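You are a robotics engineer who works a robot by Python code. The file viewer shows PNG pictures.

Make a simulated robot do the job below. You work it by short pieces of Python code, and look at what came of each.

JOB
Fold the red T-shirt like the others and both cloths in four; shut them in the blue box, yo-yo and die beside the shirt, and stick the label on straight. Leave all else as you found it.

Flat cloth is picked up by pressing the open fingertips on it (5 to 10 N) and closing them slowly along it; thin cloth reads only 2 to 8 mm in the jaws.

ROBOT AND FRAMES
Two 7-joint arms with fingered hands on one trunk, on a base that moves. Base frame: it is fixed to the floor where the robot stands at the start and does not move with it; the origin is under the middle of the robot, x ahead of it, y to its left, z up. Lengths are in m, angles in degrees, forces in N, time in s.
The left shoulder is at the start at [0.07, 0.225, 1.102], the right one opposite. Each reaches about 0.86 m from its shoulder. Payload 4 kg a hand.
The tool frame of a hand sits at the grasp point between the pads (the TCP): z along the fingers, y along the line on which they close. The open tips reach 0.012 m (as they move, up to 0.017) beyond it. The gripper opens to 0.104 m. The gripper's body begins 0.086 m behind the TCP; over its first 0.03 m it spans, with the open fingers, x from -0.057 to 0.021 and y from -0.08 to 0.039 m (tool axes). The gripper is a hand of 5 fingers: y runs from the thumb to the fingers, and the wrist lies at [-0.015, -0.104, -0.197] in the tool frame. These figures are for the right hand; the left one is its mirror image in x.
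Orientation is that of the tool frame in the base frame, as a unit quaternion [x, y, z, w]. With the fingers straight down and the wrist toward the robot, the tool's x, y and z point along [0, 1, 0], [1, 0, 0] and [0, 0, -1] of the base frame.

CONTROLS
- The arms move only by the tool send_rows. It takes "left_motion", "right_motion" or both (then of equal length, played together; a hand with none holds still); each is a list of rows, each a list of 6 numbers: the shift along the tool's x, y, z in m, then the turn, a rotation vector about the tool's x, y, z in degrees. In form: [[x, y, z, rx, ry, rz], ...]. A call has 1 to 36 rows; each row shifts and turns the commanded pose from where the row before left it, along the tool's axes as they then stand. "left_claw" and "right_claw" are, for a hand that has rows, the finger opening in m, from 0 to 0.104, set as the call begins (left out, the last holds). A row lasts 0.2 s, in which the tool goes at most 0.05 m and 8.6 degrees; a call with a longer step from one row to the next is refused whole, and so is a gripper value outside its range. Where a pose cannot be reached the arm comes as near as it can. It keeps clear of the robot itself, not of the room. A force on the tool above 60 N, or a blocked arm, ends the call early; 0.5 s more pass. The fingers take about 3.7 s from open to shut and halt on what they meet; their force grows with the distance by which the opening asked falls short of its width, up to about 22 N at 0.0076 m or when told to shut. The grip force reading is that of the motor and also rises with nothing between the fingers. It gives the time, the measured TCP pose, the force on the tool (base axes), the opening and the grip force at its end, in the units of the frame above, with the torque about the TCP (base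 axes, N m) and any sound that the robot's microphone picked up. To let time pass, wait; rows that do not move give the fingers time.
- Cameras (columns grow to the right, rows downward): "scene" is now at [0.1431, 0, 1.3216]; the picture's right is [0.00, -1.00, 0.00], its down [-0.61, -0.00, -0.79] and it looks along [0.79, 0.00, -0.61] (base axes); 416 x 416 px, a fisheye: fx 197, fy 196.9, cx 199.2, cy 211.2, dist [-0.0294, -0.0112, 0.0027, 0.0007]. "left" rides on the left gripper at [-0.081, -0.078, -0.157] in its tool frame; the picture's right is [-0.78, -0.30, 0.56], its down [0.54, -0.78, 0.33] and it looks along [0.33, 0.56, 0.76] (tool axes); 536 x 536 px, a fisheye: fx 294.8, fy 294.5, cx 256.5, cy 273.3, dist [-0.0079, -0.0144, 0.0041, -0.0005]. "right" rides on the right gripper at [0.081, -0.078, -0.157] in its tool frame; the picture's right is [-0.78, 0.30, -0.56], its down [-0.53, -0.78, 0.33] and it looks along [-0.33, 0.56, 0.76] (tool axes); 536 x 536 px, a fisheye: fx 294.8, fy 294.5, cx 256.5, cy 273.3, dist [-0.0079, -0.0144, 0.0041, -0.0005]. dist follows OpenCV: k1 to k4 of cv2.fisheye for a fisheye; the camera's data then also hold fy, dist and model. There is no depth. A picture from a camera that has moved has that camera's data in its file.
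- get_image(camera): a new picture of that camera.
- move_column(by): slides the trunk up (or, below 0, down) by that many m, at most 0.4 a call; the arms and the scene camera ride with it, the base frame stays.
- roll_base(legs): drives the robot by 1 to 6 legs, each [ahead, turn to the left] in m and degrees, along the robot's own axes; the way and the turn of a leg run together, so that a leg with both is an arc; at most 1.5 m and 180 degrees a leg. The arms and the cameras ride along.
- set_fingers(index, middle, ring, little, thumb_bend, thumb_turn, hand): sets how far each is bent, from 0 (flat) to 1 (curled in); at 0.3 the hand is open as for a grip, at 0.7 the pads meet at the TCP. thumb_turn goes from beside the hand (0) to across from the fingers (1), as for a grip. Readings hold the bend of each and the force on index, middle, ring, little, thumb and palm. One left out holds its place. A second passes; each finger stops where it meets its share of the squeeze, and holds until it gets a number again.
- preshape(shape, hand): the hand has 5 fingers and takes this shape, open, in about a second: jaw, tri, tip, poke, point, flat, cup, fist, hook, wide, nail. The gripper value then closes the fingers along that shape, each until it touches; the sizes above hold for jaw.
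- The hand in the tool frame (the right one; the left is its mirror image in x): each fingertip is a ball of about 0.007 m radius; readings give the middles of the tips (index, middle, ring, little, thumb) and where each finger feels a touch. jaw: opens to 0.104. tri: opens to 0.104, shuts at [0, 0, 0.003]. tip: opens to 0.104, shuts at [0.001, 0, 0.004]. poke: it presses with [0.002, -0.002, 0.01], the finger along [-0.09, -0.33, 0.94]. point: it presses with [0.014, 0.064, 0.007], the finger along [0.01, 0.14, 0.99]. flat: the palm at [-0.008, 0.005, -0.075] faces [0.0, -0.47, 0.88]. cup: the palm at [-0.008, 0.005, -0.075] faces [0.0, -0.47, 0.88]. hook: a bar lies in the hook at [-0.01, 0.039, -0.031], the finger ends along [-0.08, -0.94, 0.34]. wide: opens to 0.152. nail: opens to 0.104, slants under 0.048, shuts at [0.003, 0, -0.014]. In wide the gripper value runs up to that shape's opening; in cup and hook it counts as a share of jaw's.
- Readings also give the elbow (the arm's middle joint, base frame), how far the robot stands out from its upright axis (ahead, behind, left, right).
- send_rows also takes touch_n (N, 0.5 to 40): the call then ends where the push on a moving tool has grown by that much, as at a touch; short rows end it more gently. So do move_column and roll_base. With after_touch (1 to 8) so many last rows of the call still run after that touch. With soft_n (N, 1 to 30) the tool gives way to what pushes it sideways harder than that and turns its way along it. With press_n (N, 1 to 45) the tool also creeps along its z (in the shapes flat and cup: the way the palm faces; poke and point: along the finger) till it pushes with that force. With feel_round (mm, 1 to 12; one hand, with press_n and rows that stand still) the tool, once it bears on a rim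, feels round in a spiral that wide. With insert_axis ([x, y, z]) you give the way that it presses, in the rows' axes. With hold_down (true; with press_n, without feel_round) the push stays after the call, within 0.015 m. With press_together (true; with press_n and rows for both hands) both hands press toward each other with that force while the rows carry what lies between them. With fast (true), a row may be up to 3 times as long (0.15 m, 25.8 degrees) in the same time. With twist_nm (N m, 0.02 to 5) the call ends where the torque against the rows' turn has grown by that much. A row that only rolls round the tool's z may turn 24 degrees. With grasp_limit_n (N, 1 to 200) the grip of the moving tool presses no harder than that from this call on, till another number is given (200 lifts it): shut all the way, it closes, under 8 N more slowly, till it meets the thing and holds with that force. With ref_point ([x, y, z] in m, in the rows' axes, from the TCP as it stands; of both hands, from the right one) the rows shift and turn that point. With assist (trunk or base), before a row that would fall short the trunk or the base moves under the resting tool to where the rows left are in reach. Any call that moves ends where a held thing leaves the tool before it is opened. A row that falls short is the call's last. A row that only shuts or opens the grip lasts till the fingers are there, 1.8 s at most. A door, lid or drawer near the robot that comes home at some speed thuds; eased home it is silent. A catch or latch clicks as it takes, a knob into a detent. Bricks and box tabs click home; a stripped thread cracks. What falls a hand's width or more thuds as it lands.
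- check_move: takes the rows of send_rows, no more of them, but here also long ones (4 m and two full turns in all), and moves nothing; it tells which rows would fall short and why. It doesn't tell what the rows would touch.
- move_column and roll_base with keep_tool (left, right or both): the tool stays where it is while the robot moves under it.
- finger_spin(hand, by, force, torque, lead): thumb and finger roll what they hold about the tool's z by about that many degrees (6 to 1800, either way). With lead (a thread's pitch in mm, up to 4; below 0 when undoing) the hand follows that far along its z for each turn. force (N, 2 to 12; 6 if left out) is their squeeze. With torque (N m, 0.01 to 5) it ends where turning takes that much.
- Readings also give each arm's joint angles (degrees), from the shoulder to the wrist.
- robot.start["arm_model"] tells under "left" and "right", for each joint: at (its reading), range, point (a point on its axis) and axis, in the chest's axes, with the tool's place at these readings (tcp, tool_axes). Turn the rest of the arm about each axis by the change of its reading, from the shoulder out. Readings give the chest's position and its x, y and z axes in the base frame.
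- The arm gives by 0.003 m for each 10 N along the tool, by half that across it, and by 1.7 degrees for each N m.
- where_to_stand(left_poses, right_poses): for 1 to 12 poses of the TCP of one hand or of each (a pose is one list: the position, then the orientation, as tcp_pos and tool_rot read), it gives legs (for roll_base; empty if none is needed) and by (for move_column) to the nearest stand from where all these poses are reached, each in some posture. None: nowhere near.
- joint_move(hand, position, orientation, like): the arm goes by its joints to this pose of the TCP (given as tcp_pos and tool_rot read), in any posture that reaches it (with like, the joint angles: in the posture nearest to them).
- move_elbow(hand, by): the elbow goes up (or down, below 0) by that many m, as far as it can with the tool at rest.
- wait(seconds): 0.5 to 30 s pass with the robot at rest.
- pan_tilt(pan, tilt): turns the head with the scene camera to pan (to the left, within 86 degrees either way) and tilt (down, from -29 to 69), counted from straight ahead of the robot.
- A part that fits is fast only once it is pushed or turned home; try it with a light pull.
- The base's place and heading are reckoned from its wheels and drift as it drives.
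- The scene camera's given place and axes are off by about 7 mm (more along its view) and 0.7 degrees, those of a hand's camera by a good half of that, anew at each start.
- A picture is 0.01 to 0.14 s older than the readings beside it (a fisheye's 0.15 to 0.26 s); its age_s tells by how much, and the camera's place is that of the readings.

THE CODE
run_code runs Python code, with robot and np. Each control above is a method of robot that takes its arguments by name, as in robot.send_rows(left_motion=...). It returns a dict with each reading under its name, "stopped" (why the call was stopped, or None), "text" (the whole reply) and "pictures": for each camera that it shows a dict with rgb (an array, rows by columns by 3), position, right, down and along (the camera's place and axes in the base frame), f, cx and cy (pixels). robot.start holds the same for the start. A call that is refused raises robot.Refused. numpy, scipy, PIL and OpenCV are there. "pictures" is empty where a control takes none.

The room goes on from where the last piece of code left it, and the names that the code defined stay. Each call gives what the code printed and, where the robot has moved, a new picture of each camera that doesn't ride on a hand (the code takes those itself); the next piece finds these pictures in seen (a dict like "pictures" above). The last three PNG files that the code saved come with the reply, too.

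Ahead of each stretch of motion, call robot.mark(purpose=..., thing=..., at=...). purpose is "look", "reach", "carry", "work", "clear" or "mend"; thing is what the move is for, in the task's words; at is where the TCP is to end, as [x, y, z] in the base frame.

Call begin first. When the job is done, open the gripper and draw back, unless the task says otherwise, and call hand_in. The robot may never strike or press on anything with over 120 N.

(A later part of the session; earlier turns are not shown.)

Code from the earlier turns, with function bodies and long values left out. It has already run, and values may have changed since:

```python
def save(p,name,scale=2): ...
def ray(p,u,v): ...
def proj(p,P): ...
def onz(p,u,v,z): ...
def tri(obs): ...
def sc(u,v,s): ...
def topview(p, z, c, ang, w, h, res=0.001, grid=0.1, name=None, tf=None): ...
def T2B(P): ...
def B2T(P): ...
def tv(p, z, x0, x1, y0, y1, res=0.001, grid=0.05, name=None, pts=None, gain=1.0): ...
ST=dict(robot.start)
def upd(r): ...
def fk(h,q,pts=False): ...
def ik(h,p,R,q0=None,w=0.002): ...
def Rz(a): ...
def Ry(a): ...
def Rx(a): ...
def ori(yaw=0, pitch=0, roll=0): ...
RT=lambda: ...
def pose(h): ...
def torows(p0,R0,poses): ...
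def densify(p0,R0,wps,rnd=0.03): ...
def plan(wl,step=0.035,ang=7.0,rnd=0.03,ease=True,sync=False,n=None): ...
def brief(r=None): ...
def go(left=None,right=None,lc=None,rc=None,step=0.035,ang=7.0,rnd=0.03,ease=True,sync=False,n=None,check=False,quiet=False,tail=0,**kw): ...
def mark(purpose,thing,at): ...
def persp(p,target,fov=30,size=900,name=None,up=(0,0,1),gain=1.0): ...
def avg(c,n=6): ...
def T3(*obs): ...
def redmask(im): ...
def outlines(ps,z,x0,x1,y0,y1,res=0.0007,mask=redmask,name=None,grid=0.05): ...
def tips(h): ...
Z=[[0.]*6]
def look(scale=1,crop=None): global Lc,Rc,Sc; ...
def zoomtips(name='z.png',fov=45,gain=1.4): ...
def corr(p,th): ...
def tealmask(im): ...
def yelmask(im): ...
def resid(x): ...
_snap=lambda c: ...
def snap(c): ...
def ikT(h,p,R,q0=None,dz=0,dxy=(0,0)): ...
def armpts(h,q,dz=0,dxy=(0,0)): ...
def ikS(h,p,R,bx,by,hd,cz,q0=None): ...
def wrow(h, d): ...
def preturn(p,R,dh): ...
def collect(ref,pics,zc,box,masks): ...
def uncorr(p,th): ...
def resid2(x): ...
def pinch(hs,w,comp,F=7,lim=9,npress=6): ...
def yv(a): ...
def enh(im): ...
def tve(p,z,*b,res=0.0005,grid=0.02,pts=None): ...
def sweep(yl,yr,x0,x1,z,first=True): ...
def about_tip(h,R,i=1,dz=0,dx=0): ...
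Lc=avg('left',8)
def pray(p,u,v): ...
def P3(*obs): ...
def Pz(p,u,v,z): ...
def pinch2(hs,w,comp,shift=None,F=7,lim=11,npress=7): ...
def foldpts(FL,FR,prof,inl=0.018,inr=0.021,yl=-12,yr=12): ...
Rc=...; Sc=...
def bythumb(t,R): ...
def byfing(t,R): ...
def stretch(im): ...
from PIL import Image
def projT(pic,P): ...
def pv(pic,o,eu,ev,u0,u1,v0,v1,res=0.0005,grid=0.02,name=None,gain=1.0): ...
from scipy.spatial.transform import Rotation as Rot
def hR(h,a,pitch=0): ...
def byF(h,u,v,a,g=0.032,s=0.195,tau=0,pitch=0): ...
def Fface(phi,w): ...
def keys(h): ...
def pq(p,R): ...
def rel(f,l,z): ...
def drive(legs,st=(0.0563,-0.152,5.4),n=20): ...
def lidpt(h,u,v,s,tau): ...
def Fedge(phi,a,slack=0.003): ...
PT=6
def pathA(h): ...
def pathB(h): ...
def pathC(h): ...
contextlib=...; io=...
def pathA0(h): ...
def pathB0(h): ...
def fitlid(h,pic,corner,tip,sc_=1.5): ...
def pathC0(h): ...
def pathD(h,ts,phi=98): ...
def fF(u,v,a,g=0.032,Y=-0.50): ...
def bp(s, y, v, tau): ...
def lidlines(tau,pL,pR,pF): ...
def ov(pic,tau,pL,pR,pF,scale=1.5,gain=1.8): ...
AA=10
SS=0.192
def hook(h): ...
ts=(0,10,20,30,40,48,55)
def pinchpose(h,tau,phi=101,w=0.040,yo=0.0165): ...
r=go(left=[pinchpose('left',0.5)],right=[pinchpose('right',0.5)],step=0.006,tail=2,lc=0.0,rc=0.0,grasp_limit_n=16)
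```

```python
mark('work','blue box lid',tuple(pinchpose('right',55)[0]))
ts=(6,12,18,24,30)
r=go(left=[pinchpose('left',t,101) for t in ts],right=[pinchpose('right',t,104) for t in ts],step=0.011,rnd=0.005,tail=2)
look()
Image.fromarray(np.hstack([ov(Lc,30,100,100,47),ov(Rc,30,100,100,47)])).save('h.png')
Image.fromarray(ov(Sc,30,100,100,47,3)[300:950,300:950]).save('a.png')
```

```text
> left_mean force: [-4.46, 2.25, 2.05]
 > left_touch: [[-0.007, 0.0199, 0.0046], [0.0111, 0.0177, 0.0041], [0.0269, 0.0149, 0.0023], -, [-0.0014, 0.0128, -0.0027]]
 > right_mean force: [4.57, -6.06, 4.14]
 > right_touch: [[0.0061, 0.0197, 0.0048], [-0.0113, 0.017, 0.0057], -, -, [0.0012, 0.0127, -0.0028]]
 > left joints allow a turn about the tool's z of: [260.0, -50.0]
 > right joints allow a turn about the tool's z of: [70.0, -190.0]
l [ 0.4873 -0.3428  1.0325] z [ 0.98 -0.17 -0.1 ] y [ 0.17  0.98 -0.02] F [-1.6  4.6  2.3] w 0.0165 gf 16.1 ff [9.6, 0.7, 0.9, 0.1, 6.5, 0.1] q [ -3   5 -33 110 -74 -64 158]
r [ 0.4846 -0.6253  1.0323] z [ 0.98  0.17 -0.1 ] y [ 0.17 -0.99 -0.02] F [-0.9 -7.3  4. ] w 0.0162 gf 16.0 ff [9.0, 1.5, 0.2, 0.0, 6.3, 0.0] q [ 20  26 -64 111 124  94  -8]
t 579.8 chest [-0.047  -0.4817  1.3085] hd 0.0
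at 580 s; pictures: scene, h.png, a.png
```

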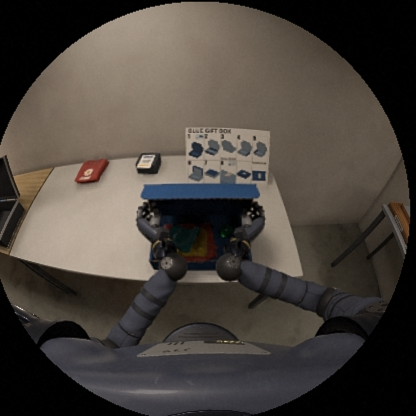

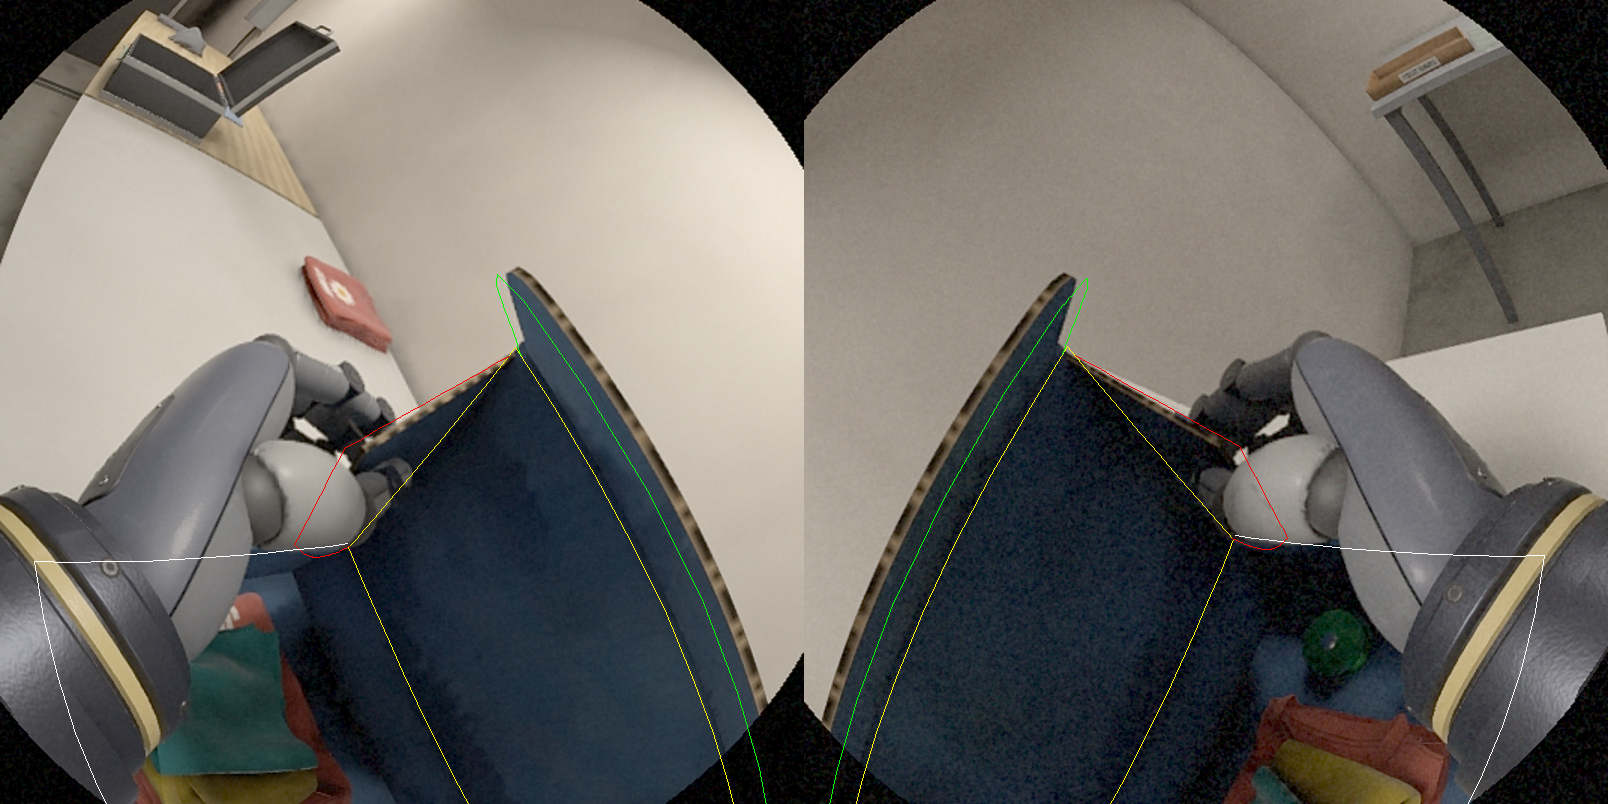

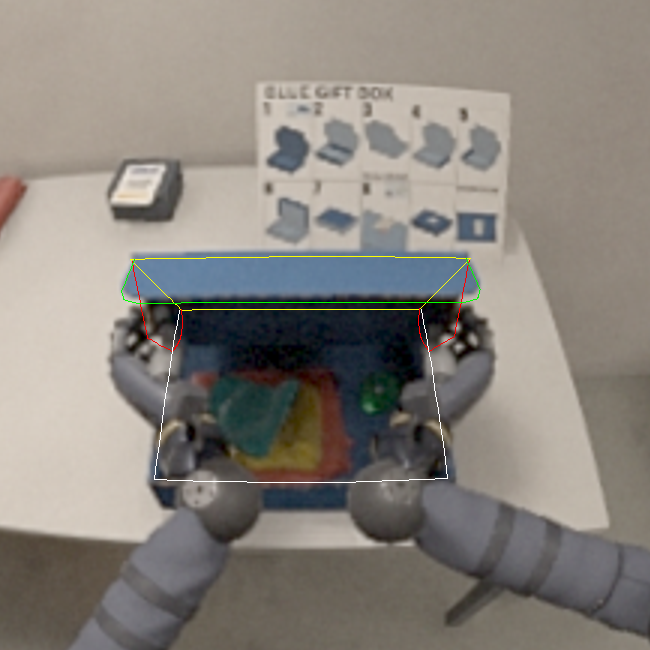

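```python
ts=(36,42,47,52,56)
r=go(left=[pinchpose('left',t,ph) for t,ph in zip(ts,(101,100,99,98,97))],right=[pinchpose('right',t,ph) for t,ph in zip(ts,(103,102,101,100,99))],step=0.010,rnd=0.005,tail=2)
look()
Image.fromarray(np.hstack([ov(Lc,56,98,98,42,gain=2.2),ov(Rc,56,98,98,42,gain=2.2)])).save('h.png')
Image.fromarray(ov(Sc,56,98,98,42,3)[300:950,300:950]).save('a.png')
```

```text
> left_mean force: [-2.57, 0.0, 3.17]
 > left_touch: [[-0.0064, 0.0186, 0.0044], [0.0102, 0.0178, 0.0051], [0.0268, 0.0153, 0.0012], -, [-0.0009, 0.0141, -0.0031]]
 > right_mean force: [2.77, -6.04, 3.54]
 > right_touch: [[0.0057, 0.0201, 0.004], [-0.01, 0.0176, 0.0053], [-0.0266, 0.0157, 0.0016], -, [-0.0002, 0.0137, -0.0022]]
 > left joints allow a turn about the tool's z of: [240.0, -20.0]
 > right joints allow a turn about the tool's z of: [70.0, -190.0]
l [ 0.4353 -0.3377  0.9588] z [ 0.98 -0.17 -0.11] y [ 0.17  0.98 -0.02] F [-1.9  1.8  3. ] w 0.0162 gf 15.9 ff [7.9, 0.5, 1.1, 0.1, 6.8, 0.1] q [-18  -2 -26 105 -92 -52 173]
r [ 0.4321 -0.6286  0.9593] z [ 0.98  0.17 -0.1 ] y [ 0.17 -0.98 -0.01] F [-2.5 -6.1  3.3] w 0.0162 gf 15.8 ff [8.0, 0.7, 0.8, 0.1, 6.4, 0.1] q [ 13  27 -69 105 117  94   3]
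t 583.1 chest [-0.0475 -0.4822  1.3088] hd 0.0
at 583 s; pictures: scene, h.png, a.png
```

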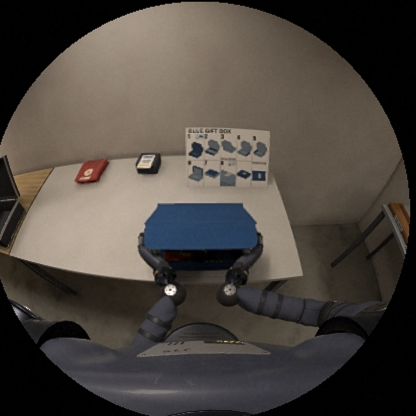

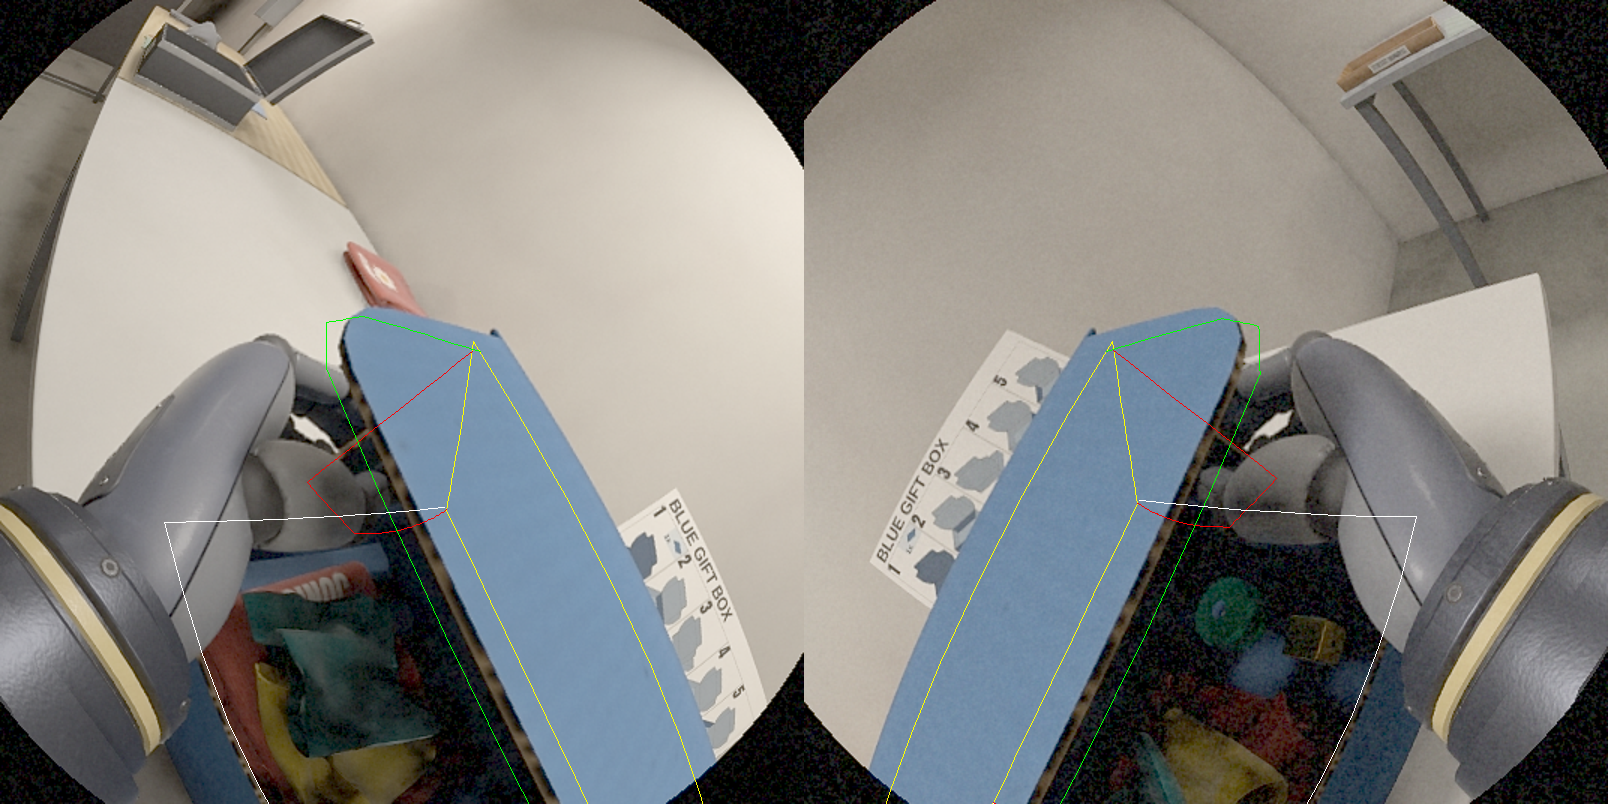

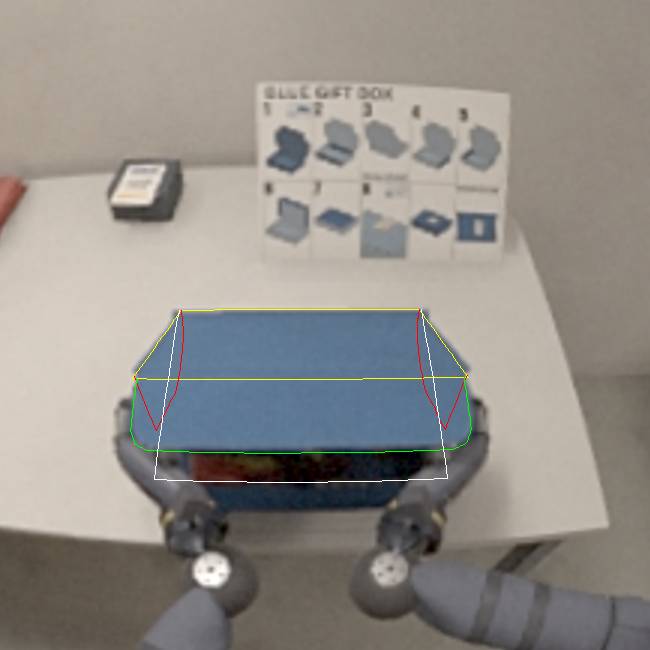

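```python
from scipy.optimize import least_squares
def res(x):
    a=(projT(Lc,[bp(x[1],0.1665,0.0015,x[0])])+0.5)*1.5-0.5-np.array([494,329])
    b=(projT(Rc,[bp(x[1],-0.1665,0.0015,x[0])])+0.5)*1.5-0.5-np.array([1093-804,328])
    return np.r_[a.ravel(),b.ravel()]
s=least_squares(res,[55,0.261]); print(s.x,s.fun)
G=0.047
def tuck(tau,phi,w=0.055,pitch=None,off=0.0,pre=0.0):
    ph=np.radians(phi)
    Ts=0.261+w*np.cos(ph)+(0.0085+off)*np.sin(ph); Tv=-w*np.sin(ph)+(0.0085+off)*np.cos(ph)
    if pitch is None: pitch=np.degrees(np.arcsin((0.0085-pre-Tv)/(2*G)))-(90-tau)
    R=ori(0,pitch); T=bp(Ts,0,Tv,tau)
    return (T-R@np.array([0,-G,0.003]),R)
pR0,RR0=pose('right')
out=[(np.array([0.365,-0.635,0.962]),RR0),(np.array([0.345,-0.725,0.985]),hR('right',5,15)),(np.array([0.36,-0.70,1.075]),ori(10,45,0)@Rz(0)),tuck(54.5,41,pitch=12,off=0.055),tuck(54.5,41,pitch=5,off=0.012)]
for k in out: print(k[0])
for t,p in ((56,55),(60,80),(65,106),(74,106),(79,106)):
    q=tuck(t,p); print(t,p,q[0],np.degrees(np.arcsin(q[1][2,1])))
```

```text
[54.6842  0.2645] [-0.4624 -0.3693 -0.4657  0.3822]
[ 0.365 -0.635  0.962]
[ 0.345 -0.725  0.985]
[ 0.36  -0.7    1.075]
[ 0.394  -0.4825  1.1062]
[ 0.3994 -0.4825  1.0578]
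56 55 [ 0.3983 -0.4825  1.0189] -2.811811372046232
60 80 [ 0.3998 -0.4826  0.9894] 10.612557082076037
65 106 [ 0.4123 -0.4827  0.9584] 17.671228411378237
74 106 [ 0.4033 -0.4826  0.9247] 26.671228411378237
79 106 [ 0.4006 -0.4826  0.9055] 31.671228411378237
at 583 s; pictures: none, as the robot has not moved
```

```python
def tuck(tau,phi,w=0.055,pitch=None,off=0.0,pre=0.0):
    ph=np.radians(phi)
    Ts=0.2625+w*np.cos(ph)+(0.0085+off)*np.sin(ph); Tv=-w*np.sin(ph)+(0.0085+off)*np.cos(ph)
    if pitch is None: pitch=np.degrees(np.arcsin((0.0085-pre-Tv)/(2*G)))-(90-tau)
    R=ori(0,pitch); T=bp(Ts,0,Tv,tau)
    return (T-R@np.array([0,-G,0.003]),R)
mark('clear','blue box side flap',(0.345,-0.725,0.985))
r=go(left=[pinchpose('left',56,90)],right=[pinchpose('right',56,91)],step=0.004)
r=robot.send_rows(right_motion=Z*1,right_claw=0.05); upd(r); brief(r)
look()
Image.fromarray(np.hstack([ov(Lc,54.7,90,90,41,gain=2.6),ov(Rc,54.7,90,90,41,gain=2.6)])).save('h.png')
print(tips('right'))
```

```text
> left_touch: [[-0.0065, 0.0188, 0.0037], [0.0113, 0.0165, 0.0042], [0.0268, 0.0152, 0.0011], -, [-0.0017, 0.0142, -0.003]]
 > right_touch: [[0.0059, 0.0184, 0.0041], [-0.0096, 0.0175, 0.0048], [-0.0282, 0.0164, 0.0015], -, [0.0018, 0.0143, -0.0033]]
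 > left joints allow a turn about the tool's z of: [240.0, -50.0]
 > right joints allow a turn about the tool's z of: [70.0, -190.0]
l [ 0.4351 -0.3359  0.9584] z [ 0.98 -0.18 -0.11] y [ 0.18  0.98 -0.02] F [-2.1  0.6  1.3] w 0.0165 gf 16.2 ff [7.4, 0.6, 1.8, 0.0, 7.2, 0.1] q [-16   1 -28 105 -90 -54 173]
r [ 0.4321 -0.6328  0.9589] z [ 0.98  0.17 -0.11] y [ 0.17 -0.99 -0.02] F [-3.  -4.3  4.4] w 0.0157 gf 15.9 ff [6.3, 0.8, 2.2, 0.1, 7.7, 0.1] q [ 13  28 -69 106 118  94   3]
t 584.0 chest [-0.0475 -0.4815  1.3091] hd 0.0
 > left_mean force: [-2.05, -1.75, 1.43]
 > left_touch: [[-0.0061, 0.0187, 0.0041], [0.0107, 0.0164, 0.0039], [0.0279, 0.0154, 0.0015], -, [-0.0017, 0.014, -0.0026]]
 > right_mean force: [0.63, -3.99, 3.9]
 > right joints allow a turn about the tool's z of: [70.0, -190.0]
l [ 0.4351 -0.3359  0.9581] z [ 0.98 -0.18 -0.11] y [ 0.18  0.98 -0.02] F [-3.   0.1  1.6] w 0.0162 gf 15.8 ff [7.2, 0.6, 1.9, 0.1, 7.6, 0.1] q [-16   1 -28 105 -90 -54 173]
r [ 0.4328 -0.6324  0.9586] z [ 0.98  0.17 -0.11] y [ 0.17 -0.98 -0.02] F [-1.5 -2.3  3.5] w 0.051 gf 0.0 ff [0.1, 0.0, 0.0, 0.0, 0.0, 0.0] q [ 13  28 -69 106 118  94   3]
t 585.7 chest [-0.0473 -0.4815  1.309 ] hd 0.0
[[ 0.4426 -0.6645  0.9634]
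 [ 0.4411 -0.6632  0.9465]
 [ 0.4359 -0.665   0.9308]
 [ 0.4222 -0.6688  0.9179]
 [ 0.43   -0.6001  0.9592]]
at 586 s; pictures: scene, h.png
```

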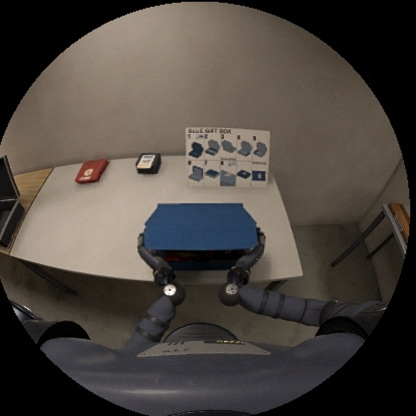

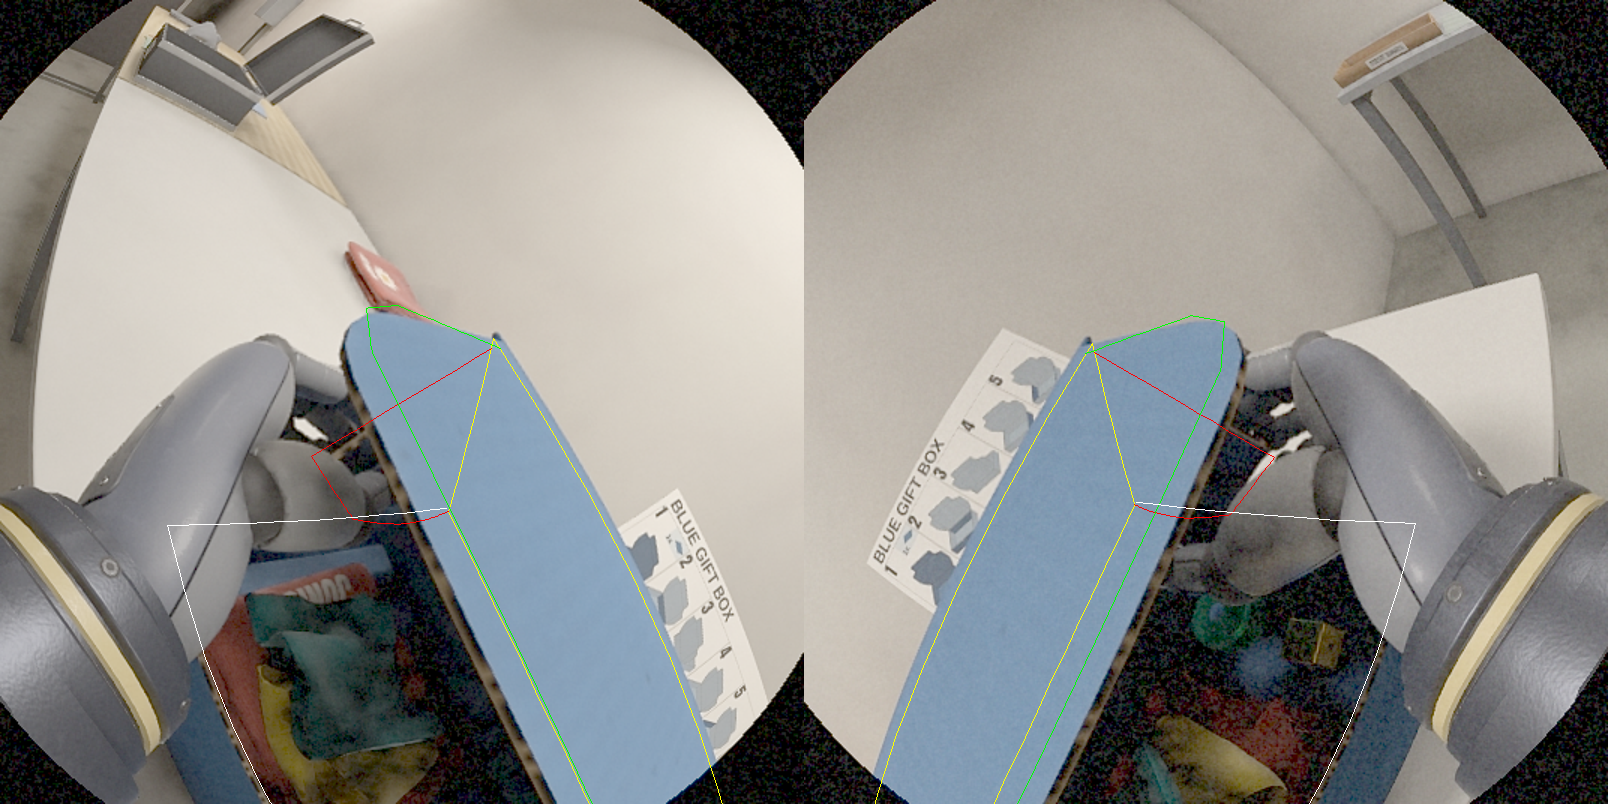

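```python
pR0,RR0=pose('right')
from scipy.spatial.transform import Slerp
Rt=ori(0,12)
sl=Slerp([0,1],Rot.from_matrix([RR0,Rt]))
out=[(np.array([0.368,-0.638,0.964]),RR0),(np.array([0.35,-0.728,0.985]),sl(0.08).as_matrix()),(np.array([0.365,-0.725,1.085]),sl(0.45).as_matrix()),(np.array([0.385,-0.60,1.125]),sl(0.85).as_matrix()),tuck(55,44,pitch=10,off=0.05),tuck(55,44,pitch=4,off=0.012)]
with contextlib.redirect_stdout(io.StringIO()):
    r=go(right=out,check=True,step=0.03,ang=7,rnd=0.02)
print(r['text'][:300])
with contextlib.redirect_stdout(io.StringIO()):
    r2=go(right=out+[tuck(56,55,pitch=2),tuck(60,80),tuck(65,106),tuck(79,106),tuck(90,106)],check=True,step=0.045,ang=8,rnd=0.02,ease=False)
print(r2['text'][:300])
if 'every row' in r['text'] and 'every row' in r2['text']:
    mark('reach','blue box front flap',tuple(out[-1][0]))
    r=go(right=out[:2],step=0.02,ang=6,rnd=0.02,quiet=True)
    r=go(right=out[2:],rc=0.08,step=0.03,ang=7,rnd=0.03)
    look()
    Image.fromarray(np.hstack([ov(Lc,55.3,90,90,44,gain=2.0),ov(Rc,55.3,90,90,44,gain=2.0)])).save('h.png')
    print(tips('right'))
```

```text
right hand would fall short: row 10, 11, 12, 13, 14, 15, 16, 17, 18, 19, 20, 21, 22 (row 10: joint 4 at its end (1 is at the shoulder); short by 0.004 m and 1.0 degrees; another posture of the arm reaches the last pose; with assist the robot looks for a place from which the rows are in reach)
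right 
right hand would fall short: row 7, 8, 9, 10, 11, 12, 13, 14, 15, 16 (row 7: joint 4 at its end (1 is at the shoulder); short by 0.006 m and 2.0 degrees; another posture of the arm reaches the last pose; with assist the robot looks for a place from which the rows are in reach)
right fingertips at th
at 586 s; pictures: scene
```

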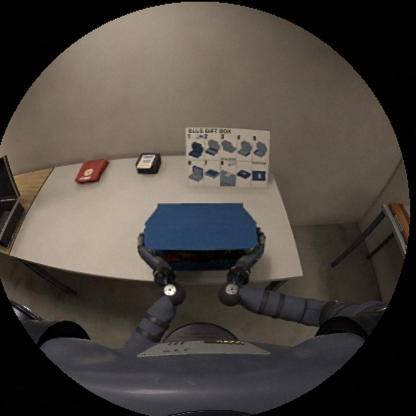

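```python
def chk(**kw):
    with contextlib.redirect_stdout(io.StringIO()):
        r=go(check=True,**kw)
    return r['text'].split('\n')[0][:260]
tail_=[tuck(55,44,pitch=12,off=0.05),tuck(55,44,pitch=4,off=0.012),tuck(56,55,pitch=2),tuck(60,80),tuck(65,106),tuck(79,106),tuck(90,106)]
V={}
for nm,(a,b,c) in {'1':((0.37,-0.735,0.975),(0.46,-0.76,1.06),(0.46,-0.62,1.13)),'2':((0.38,-0.74,0.97),(0.50,-0.76,1.04),(0.48,-0.63,1.12)),'3':((0.38,-0.74,0.97),(0.50,-0.77,1.0),(0.47,-0.66,1.10))}.items():
  for f1,f2 in ((0.3,0.75),(0.5,0.9)):
    out=[(np.array([0.368,-0.64,0.964]),RR0),(np.array(a),sl(0.04).as_matrix()),(np.array(b),sl(f1).as_matrix()),(np.array(c),sl(f2).as_matrix())]
    V[(nm,f1)]=out
    print(nm,f1,chk(right=out+tail_,step=0.045,ang=8,rnd=0.02,ease=False))
for k in tail_: print(ikS('right',k[0],k[1],-0.047,-0.482,0,1.309))
```

```text
1 0.3 right hand would fall short: row 10, 11, 12, 13, 14 (row 10: joint 5 at its end (1 is at the shoulder); short by 0.022 m and 7.0 degrees; another posture of the arm reaches the last pose; with assist the robot looks for a place from which the rows are in reach
1 0.5 right hand would fall short: row 10, 11, 12, 13, 14, 15, 16, 17, 18, 19 (row 10: joint 5 at its end (1 is at the shoulder); short by 0.004 m and 2.0 degrees; another posture of the arm reaches the last pose; with assist the robot looks for a place from which t
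2 0.3 right hand would fall short: row 10, 11, 12, 13, 14, 15 (row 10: joint 5 at its end (1 is at the shoulder); short by 0.015 m and 5.0 degrees; another posture of the arm reaches the last pose; with assist the robot looks for a place from which the rows are in r
2 0.5 right hand would fall short: row 11, 12, 13, 14, 15, 16, 17, 18, 19, 20 (row 11: joint 5 at its end (1 is at the shoulder); short by 0.025 m and 7.0 degrees; another posture of the arm reaches the last pose; with assist the robot looks for a place from which t
3 0.3 right hand would fall short: row 11, 12, 13, 14, 15, 16, 17, 18, 19 (row 11: joint 5 at its end (1 is at the shoulder); short by 0.026 m and 8.0 degrees; another posture of the arm reaches the last pose; with assist the robot looks for a place from which the r
3 0.5 right hand would fall short: row 11, 12, 13, 14, 15, 16, 17, 18, 19, 20 (row 11: joint 5 at its end (1 is at the shoulder); short by 0.008 m and 2.0 degrees; another posture of the arm reaches the last pose; with assist the robot looks for a place from which t
[ 103   15 -109  130   45  -93  120] e=0.000 a=0 elbow [ 0.34 -0.77  1.37] wrist [ 0.25 -0.5   1.27]
[  93   18 -106  124   45  -90  111] e=0.000 a=0 elbow [ 0.34 -0.79  1.32] wrist [ 0.28 -0.5   1.24]
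[  86   19 -104  121   41  -90  108] e=0.000 a=0 elbow [ 0.34 -0.8   1.28] wrist [ 0.29 -0.5   1.22]
[ 13   2 -47 122 -24 -94  40] e=0.000 a=0 elbow [ 0.11 -0.7   0.99] wrist [ 0.26 -0.5   1.16]
[ 10   7 -51 118 -30 -83  48] e=0.000 a=0 elbow [ 0.09 -0.73  0.99] wrist [ 0.25 -0.5   1.12]
[  2  12 -57 110 -53 -66  68] e=0.000 a=0 elbow [ 0.05 -0.76  0.98] wrist [ 0.21 -0.5   1.02]
[  1  13 -61  96 -74 -61  90] e=0.000 a=0 elbow [ 0.04 -0.77  0.98] wrist [ 0.19 -0.5   0.94]
at 586 s; pictures: scene
```

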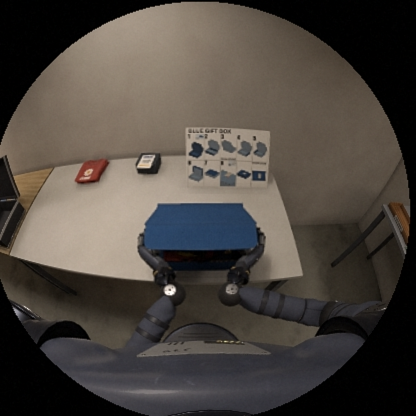

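```python
tail_=[tuck(55,44,pitch=12,off=0.05),tuck(55,44,pitch=4,off=0.012),tuck(56,55,pitch=2),tuck(60,80),tuck(65,106),tuck(79,106)]
V={}
for a in (45,60,75):
  for pb in ((0.46,-0.745,1.05),(0.43,-0.73,1.06)):
    Rm=hR('right',a,8)
    s2=Slerp([0,1],Rot.from_matrix([Rm,Rt]))
    out=[(np.array([0.368,-0.64,0.964]),RR0),(np.array([0.368,-0.735,0.975]),hR('right',18,6)),(np.array(pb),Rm),(np.array([0.42,-0.62,1.125]),s2(0.45).as_matrix())]
    V[(a,pb[0])]=out
    print(a,pb,chk(right=out+tail_,step=0.045,ang=8.4,rnd=0.02,ease=False))
```

```text
45 (0.46, -0.745, 1.05) right hand would fall short: row 11, 12, 13, 14, 15, 16, 17, 18, 20, 21 (row 11: joint 3, 4, 5 at its end (1 is at the shoulder); short by 0.009 m and 2.0 degrees; another posture of the arm reaches the last pose; with assist the robot looks for a place from w
45 (0.43, -0.73, 1.06) right hand would fall short: row 11, 12, 13, 14, 15, 16, 17, 18, 20, 21 (row 11: joint 3, 4, 5 at its end (1 is at the shoulder); short by 0.008 m and 2.0 degrees; another posture of the arm reaches the last pose; with assist the robot looks for a place from w
60 (0.46, -0.745, 1.05) right hand would fall short: row 13, 14, 15, 16, 17, 18, 19, 20 (row 13: joint 3, 5 at its end (1 is at the shoulder); short by 0.008 m and 2.0 degrees; another posture of the arm reaches the last pose; with assist the robot looks for a place from which the ro
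60 (0.43, -0.73, 1.06) right hand would fall short: row 13, 14, 15, 16, 17, 18, 19, 20 (row 13: joint 3, 5 at its end (1 is at the shoulder); short by 0.008 m and 3.0 degrees; another posture of the arm reaches the last pose; with assist the robot looks for a place from which the ro
75 (0.46, -0.745, 1.05) every row is in reach
75 (0.43, -0.73, 1.06) every row is in reach
at 586 s; pictures: scene
```

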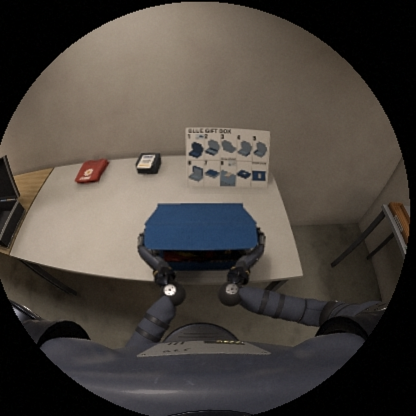

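```python
Rm=hR('right',77,8); s2=Slerp([0,1],Rot.from_matrix([Rm,Rt]))
out=[(np.array([0.366,-0.64,0.964]),RR0),(np.array([0.368,-0.735,0.975]),hR('right',18,6)),(np.array([0.435,-0.735,1.075]),Rm),(np.array([0.42,-0.62,1.135]),s2(0.45).as_matrix())]+tail_[:2]
c=chk(right=out,step=0.033,ang=7,rnd=0.015); print(c)
if 'every row' in c:
    mark('reach','blue box front flap',tuple(out[-1][0]))
    r=go(right=out,step=0.033,ang=7,rnd=0.015,rc=0.062)
    look()
    Image.fromarray(np.hstack([ov(Lc,55.3,90,90,44,gain=2.0),ov(Rc,55.3,90,90,44,gain=2.0)])).save('h.png')
    print(tips('right'),B2T(ST['right_elbow']))
```

```text
every row is in reach
 > left_touch: [[-0.0056, 0.0194, 0.0042], [0.0114, 0.016, 0.0036], [0.0277, 0.0145, 0.0012], -, [-0.0006, 0.0139, -0.0029]]
 > right joints allow a turn about the tool's z of: [70.0, -260.0]
l [ 0.435  -0.3357  0.9581] z [ 0.98 -0.17 -0.11] y [ 0.17  0.98 -0.02] F [-2.9 -0.4  1.6] w 0.0159 gf 16.3 ff [7.2, 0.8, 1.9, 0.0, 7.8, 0.0] q [-16   1 -28 105 -90 -54 173]
r [ 0.3951 -0.4825  1.0526] z [ 0.07  0.   -1.  ] y [1.   0.   0.07] F [-0.6  0.3  1.9] w 0.0606 gf 0.0 ff [0.0, 0.1, 0.0, 0.0, 0.0, 0.0] q [  56   18  -73  124   21 -110   80]
t 592.9 chest [-0.0473 -0.4814  1.3086] hd 0.0
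[[ 0.432  -0.4759  1.0513]
 [ 0.4331 -0.4939  1.052 ]
 [ 0.4336 -0.5091  1.0557]
 [ 0.4352 -0.5248  1.0679]
 [ 0.356  -0.4831  1.0463]] [ 0.291  -0.7898  1.135 ]
at 593 s; pictures: scene, h.png
```

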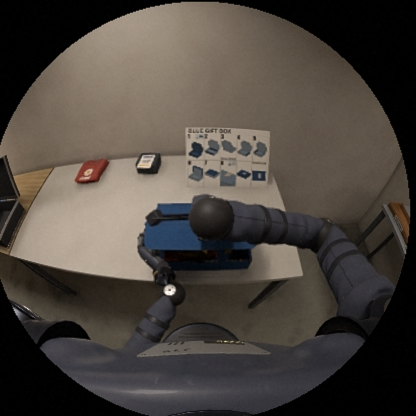

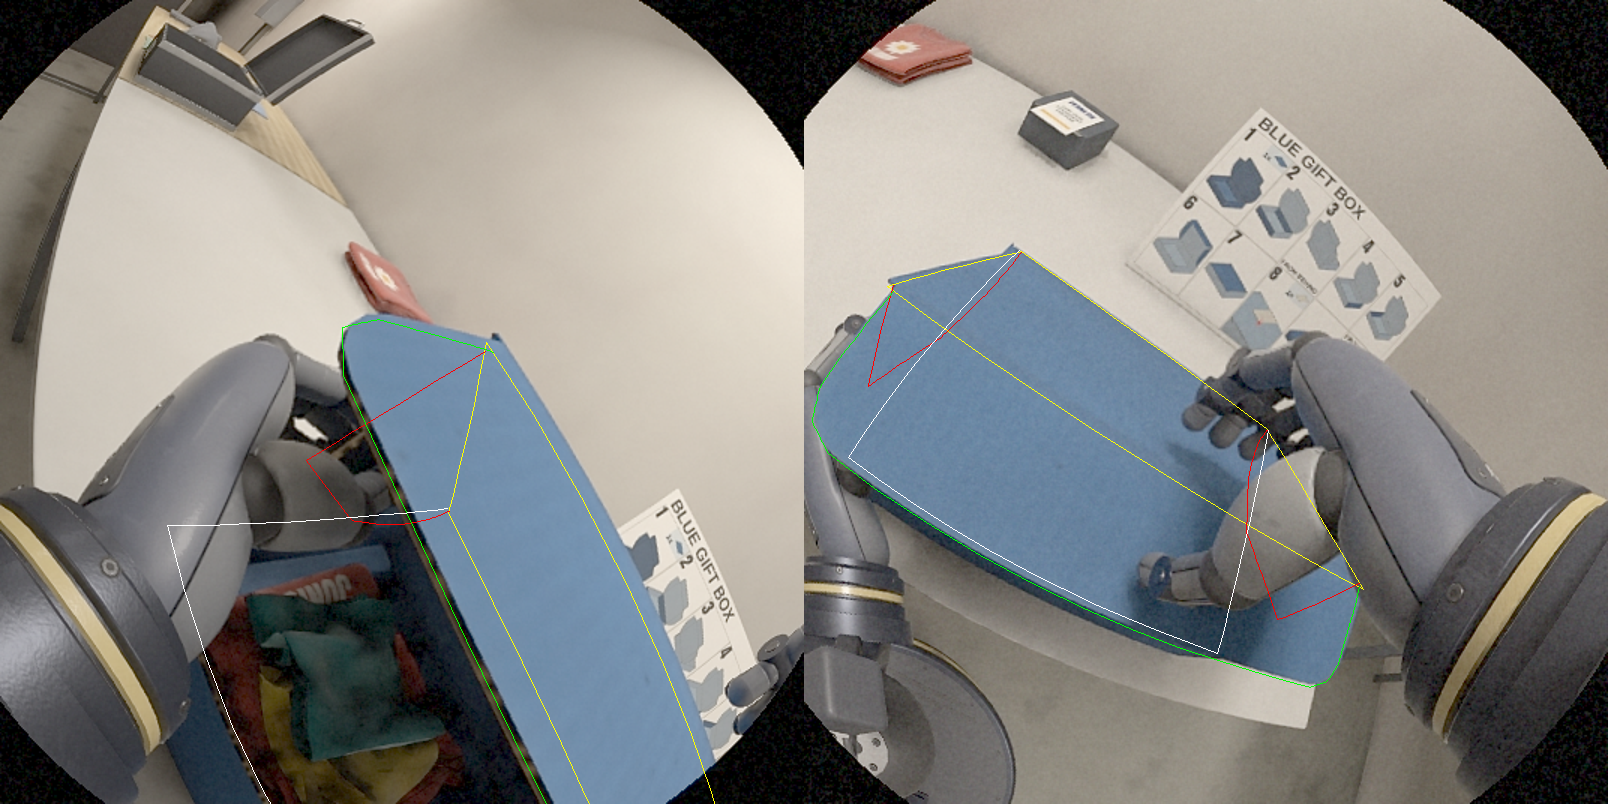

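```python
mark('work','blue box front flap',tuple(tuck(55.5,52,pitch=2)[0]))
r=go(right=[tuck(55.3,44,pitch=3,off=0.004),tuck(55.3,52,pitch=2)],rc=0.08,step=0.005,tail=2)
print(tips('right'))
pL0,RL0=pose('left')
outL=[(np.array([0.368,-0.328,0.964]),hR('left',14,8)),(np.array([0.362,-0.245,0.968]),hR('left',24,10)),(np.array([0.375,-0.215,0.975]),hR('left',40,18))]
print(chk(left=outL,step=0.02,ang=6,rnd=0.015))
```

```text
> left_mean force: [-2.24, -2.29, 0.05]
 > left_touch: [[-0.0062, 0.019, 0.0044], [0.0101, 0.0181, 0.005], [0.0272, 0.015, 0.0005], -, [-0.0004, 0.0147, -0.0027]]
 > right_mean force: [-0.2, -0.71, 2.72]
 > right_touch: [-, -, -, -, [-0.0008, -0.0471, 0.0096]]
 > right joints allow a turn about the tool's z of: [10.0, -250.0]
l [ 0.4348 -0.3358  0.9576] z [ 0.98 -0.17 -0.11] y [ 0.17  0.98 -0.02] F [-3.  -0.1 -0.2] w 0.0154 gf 16.7 ff [7.5, 0.5, 2.0, 0.0, 7.6, 0.1] q [-16   1 -28 105 -90 -54 173]
r [ 0.3982 -0.4826  1.0299] z [ 0.04 -0.01 -1.  ] y [1.   0.   0.04] F [-0.8 -0.6  2.9] w 0.0789 gf 0.1 ff [0.0, 0.0, 0.0, 0.1, 1.3, 0.1] q [  54   18  -73  122   21 -107   79]
t 594.8 chest [-0.0474 -0.4814  1.3086] hd 0.0
[[ 0.4449 -0.4767  1.0282]
 [ 0.4447 -0.4937  1.0277]
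 [ 0.446  -0.5092  1.0317]
 [ 0.4467 -0.5248  1.0468]
 [ 0.3502 -0.4826  1.0248]]
left hand would fall short: row 4 (row 4: joint 7 at its end (1 is at the shoulder); short by 0.013 m and 1.0 degrees; another posture of the arm reaches the last pose; with assist the robot looks for a place from which the rows are in reach)
at 595 s; pictures: scene
```

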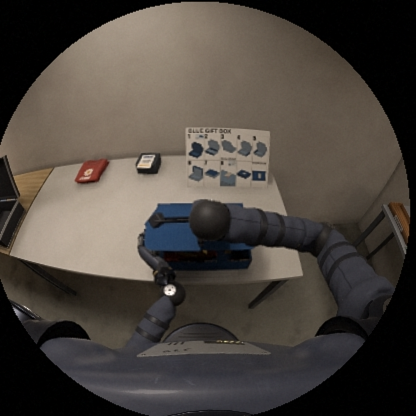

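```python
outL=[(np.array([0.368,-0.330,0.963]),hR('left',14,9)@Rz(10)),(np.array([0.362,-0.245,0.968]),hR('left',26,12)@Rz(14)),(np.array([0.375,-0.215,0.975]),hR('left',42,18)@Rz(14))]
c=chk(left=outL,step=0.02,ang=6,rnd=0.015); print(c)
if 'every row' in c:
    mark('clear','blue box side flap',tuple(outL[-1][0]))
    r=robot.send_rows(left_motion=Z*1,left_claw=0.05); upd(r); brief(r)
    if max(ST['left_finger forces'])<1.0:
        r=go(left=outL,step=0.02,ang=6,rnd=0.015)
    look()
    Image.fromarray(np.hstack([ov(Lc,55.3,90,90,52,gain=2.0),ov(Rc,55.3,90,90,52,gain=2.0)])).save('h.png')
```

```text
left hand would fall short: row 6, 7, 8, 9 (row 6: joint 7 at its end (1 is at the shoulder); short by 0.01 m and 1.0 degrees; another posture of the arm reaches the last pose; with assist the robot looks for a place from which the rows are in reach)
at 595 s; pictures: scene
```

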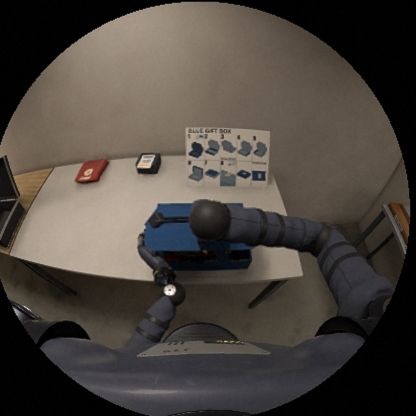

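```python
for rl in (0,10,-10):
  for p1,p2,p3 in ((12,20,25),(15,28,32)):
    for a2,a3 in ((18,35),(26,42)):
        outL=[(np.array([0.368,-0.330,0.958]),hR('left',12,p1)@Rz(rl)),(np.array([0.362,-0.245,0.958]),hR('left',a2,p2)@Rz(rl)),(np.array([0.375,-0.215,0.965]),hR('left',a3,p3)@Rz(rl))]
        print(rl,p1,a2,chk(left=outL,step=0.02,ang=6,rnd=0.015)[:110])
```

```text
0 12 18 every row is in reach
0 12 26 every row is in reach
0 15 18 every row is in reach
0 15 26 every row is in reach
10 12 18 every row is in reach
10 12 26 every row is in reach
10 15 18 every row is in reach
10 15 26 every row is in reach
-10 12 18 every row is in reach
-10 12 26 every row is in reach
-10 15 18 every row is in reach
-10 15 26 every row is in reach
at 595 s; pictures: scene
```

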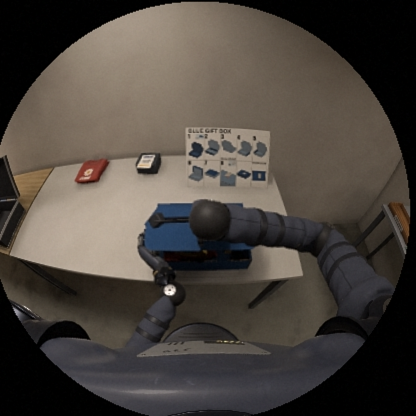

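```python
outL=[(np.array([0.368,-0.330,0.958]),hR('left',12,12)),(np.array([0.362,-0.245,0.958]),hR('left',26,20)),(np.array([0.375,-0.215,0.965]),hR('left',42,25))]
mark('clear','blue box side flap',tuple(outL[-1][0]))
r=robot.send_rows(left_motion=Z*1,left_claw=0.05); upd(r); brief(r)
if max(ST['left_finger forces'])<1.0:
    r=go(left=outL,step=0.02,ang=6,rnd=0.015)
look()
Image.fromarray(np.hstack([ov(Lc,55.3,90,90,52,gain=2.0),ov(Rc,55.3,90,90,52,gain=2.0)])).save('h.png')
```

```text
> left_mean force: [-1.41, -2.89, -0.49]
 > right_mean force: [-0.23, -0.87, 2.89]
 > right_touch: [-, -, -, -, [-0.0003, -0.0471, 0.0102]]
 > left joints allow a turn about the tool's z of: [240.0, -50.0]
l [ 0.4354 -0.3361  0.9578] z [ 0.98 -0.18 -0.11] y [ 0.18  0.98 -0.02] F [-2.2 -2.  -0.6] w 0.051 gf 0.1 ff [0.0, 0.0, 0.0, 0.0, 0.1, 0.1] q [-16   1 -28 105 -90 -54 173]
r [ 0.3985 -0.4831  1.0299] z [ 0.04 -0.   -1.  ] y [1.   0.   0.04] F [-0.8 -0.4  2.8] w 0.0815 gf 0.1 ff [0.1, 0.0, 0.0, 0.1, 1.2, 0.0] q [  54   18  -73  122   21 -107   79]
t 596.3 chest [-0.0471 -0.4818  1.3086] hd 0.0
 > right_touch: [-, -, -, -, [0.0006, -0.0474, 0.0105]]
 > left joints allow a turn about the tool's z of: [360.0, -170.0]
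l [ 0.3747 -0.2145  0.9645] z [ 0.67 -0.67 -0.32] y [ 0.61  0.74 -0.28] F [-1.5 -0.9  1.6] w 0.0502 gf 0.1 ff [0.0, 0.0, 0.0, 0.0, 0.0, 0.0] q [-36  44  -3 128 -16 -27 147]
r [ 0.3981 -0.4832  1.0298] z [ 0.03 -0.   -1.  ] y [1.   0.   0.03] F [-0.3  0.1  1.5] w 0.0783 gf 0.1 ff [0.0, 0.0, 0.1, 0.1, 0.3, 0.0] q [  54   18  -73  122   21 -107   79]
t 599.4 chest [-0.047  -0.4817  1.3083] hd 0.0
at 599 s; pictures: scene, h.png
```

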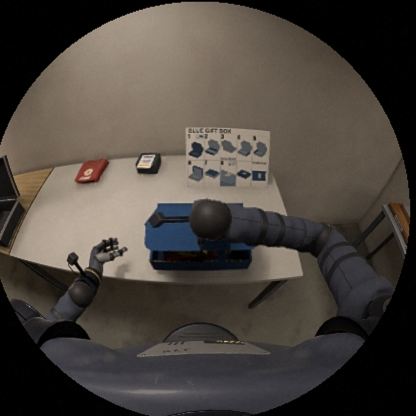

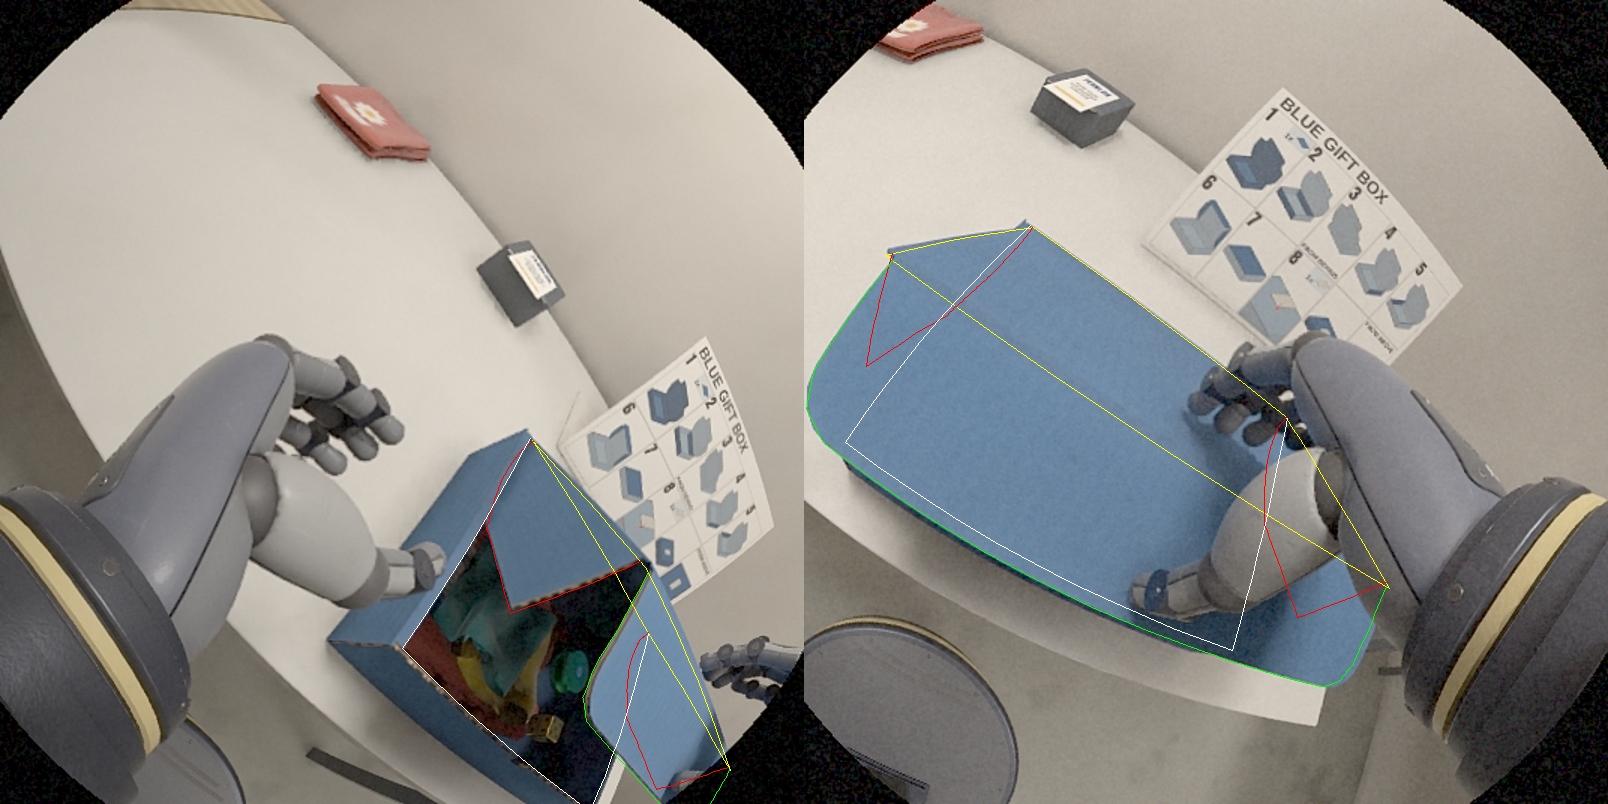

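```python
mark('work','blue box front flap',tuple(tuck(65,106)[0]))
path=[tuck(56,62,pitch=3),tuck(57.5,73),tuck(59,84),tuck(61,95)]
print(chk(right=path+[tuck(65,106),tuck(79,106)],step=0.01,ang=4,rnd=0.005))
r=go(right=path,step=0.007,ang=3,rnd=0.005,tail=2)
look()
Image.fromarray(np.hstack([ov(Lc,61,90,90,95,gain=2.0),ov(Rc,61,90,90,95,gain=2.0)])).save('h.png')
```

```text
every row is in reach
 > left_mean force: [-0.68, -1.92, 0.89]
 > right_mean force: [-3.21, -1.43, 4.28]
 > right_touch: [[0.0055, 0.0445, 0.007], [-0.0115, 0.0432, 0.0073], -, -, [0.0007, -0.0438, 0.0079]]
 > right joints allow a turn about the tool's z of: [20.0, -270.0]
l [ 0.3746 -0.2145  0.9648] z [ 0.67 -0.67 -0.32] y [ 0.61  0.74 -0.28] F [-1.8 -0.9  0.9] w 0.0502 gf 0.1 ff [0.0, 0.1, 0.0, 0.0, 0.1, 0.0] q [-36  44  -4 128 -16 -27 147]
r [ 0.4058 -0.4822  0.9786] z [ 0.24 -0.   -0.97] y [ 0.97 -0.    0.24] F [-3.8  1.1  3.8] w 0.0783 gf 0.0 ff [0.5, 0.7, 0.0, 0.1, 3.2, 0.0] q [ 50  21 -85 120   1 -99  85]
t 602.3 chest [-0.0477 -0.4816  1.3083] hd 0.0
at 603 s; pictures: scene, h.png
```

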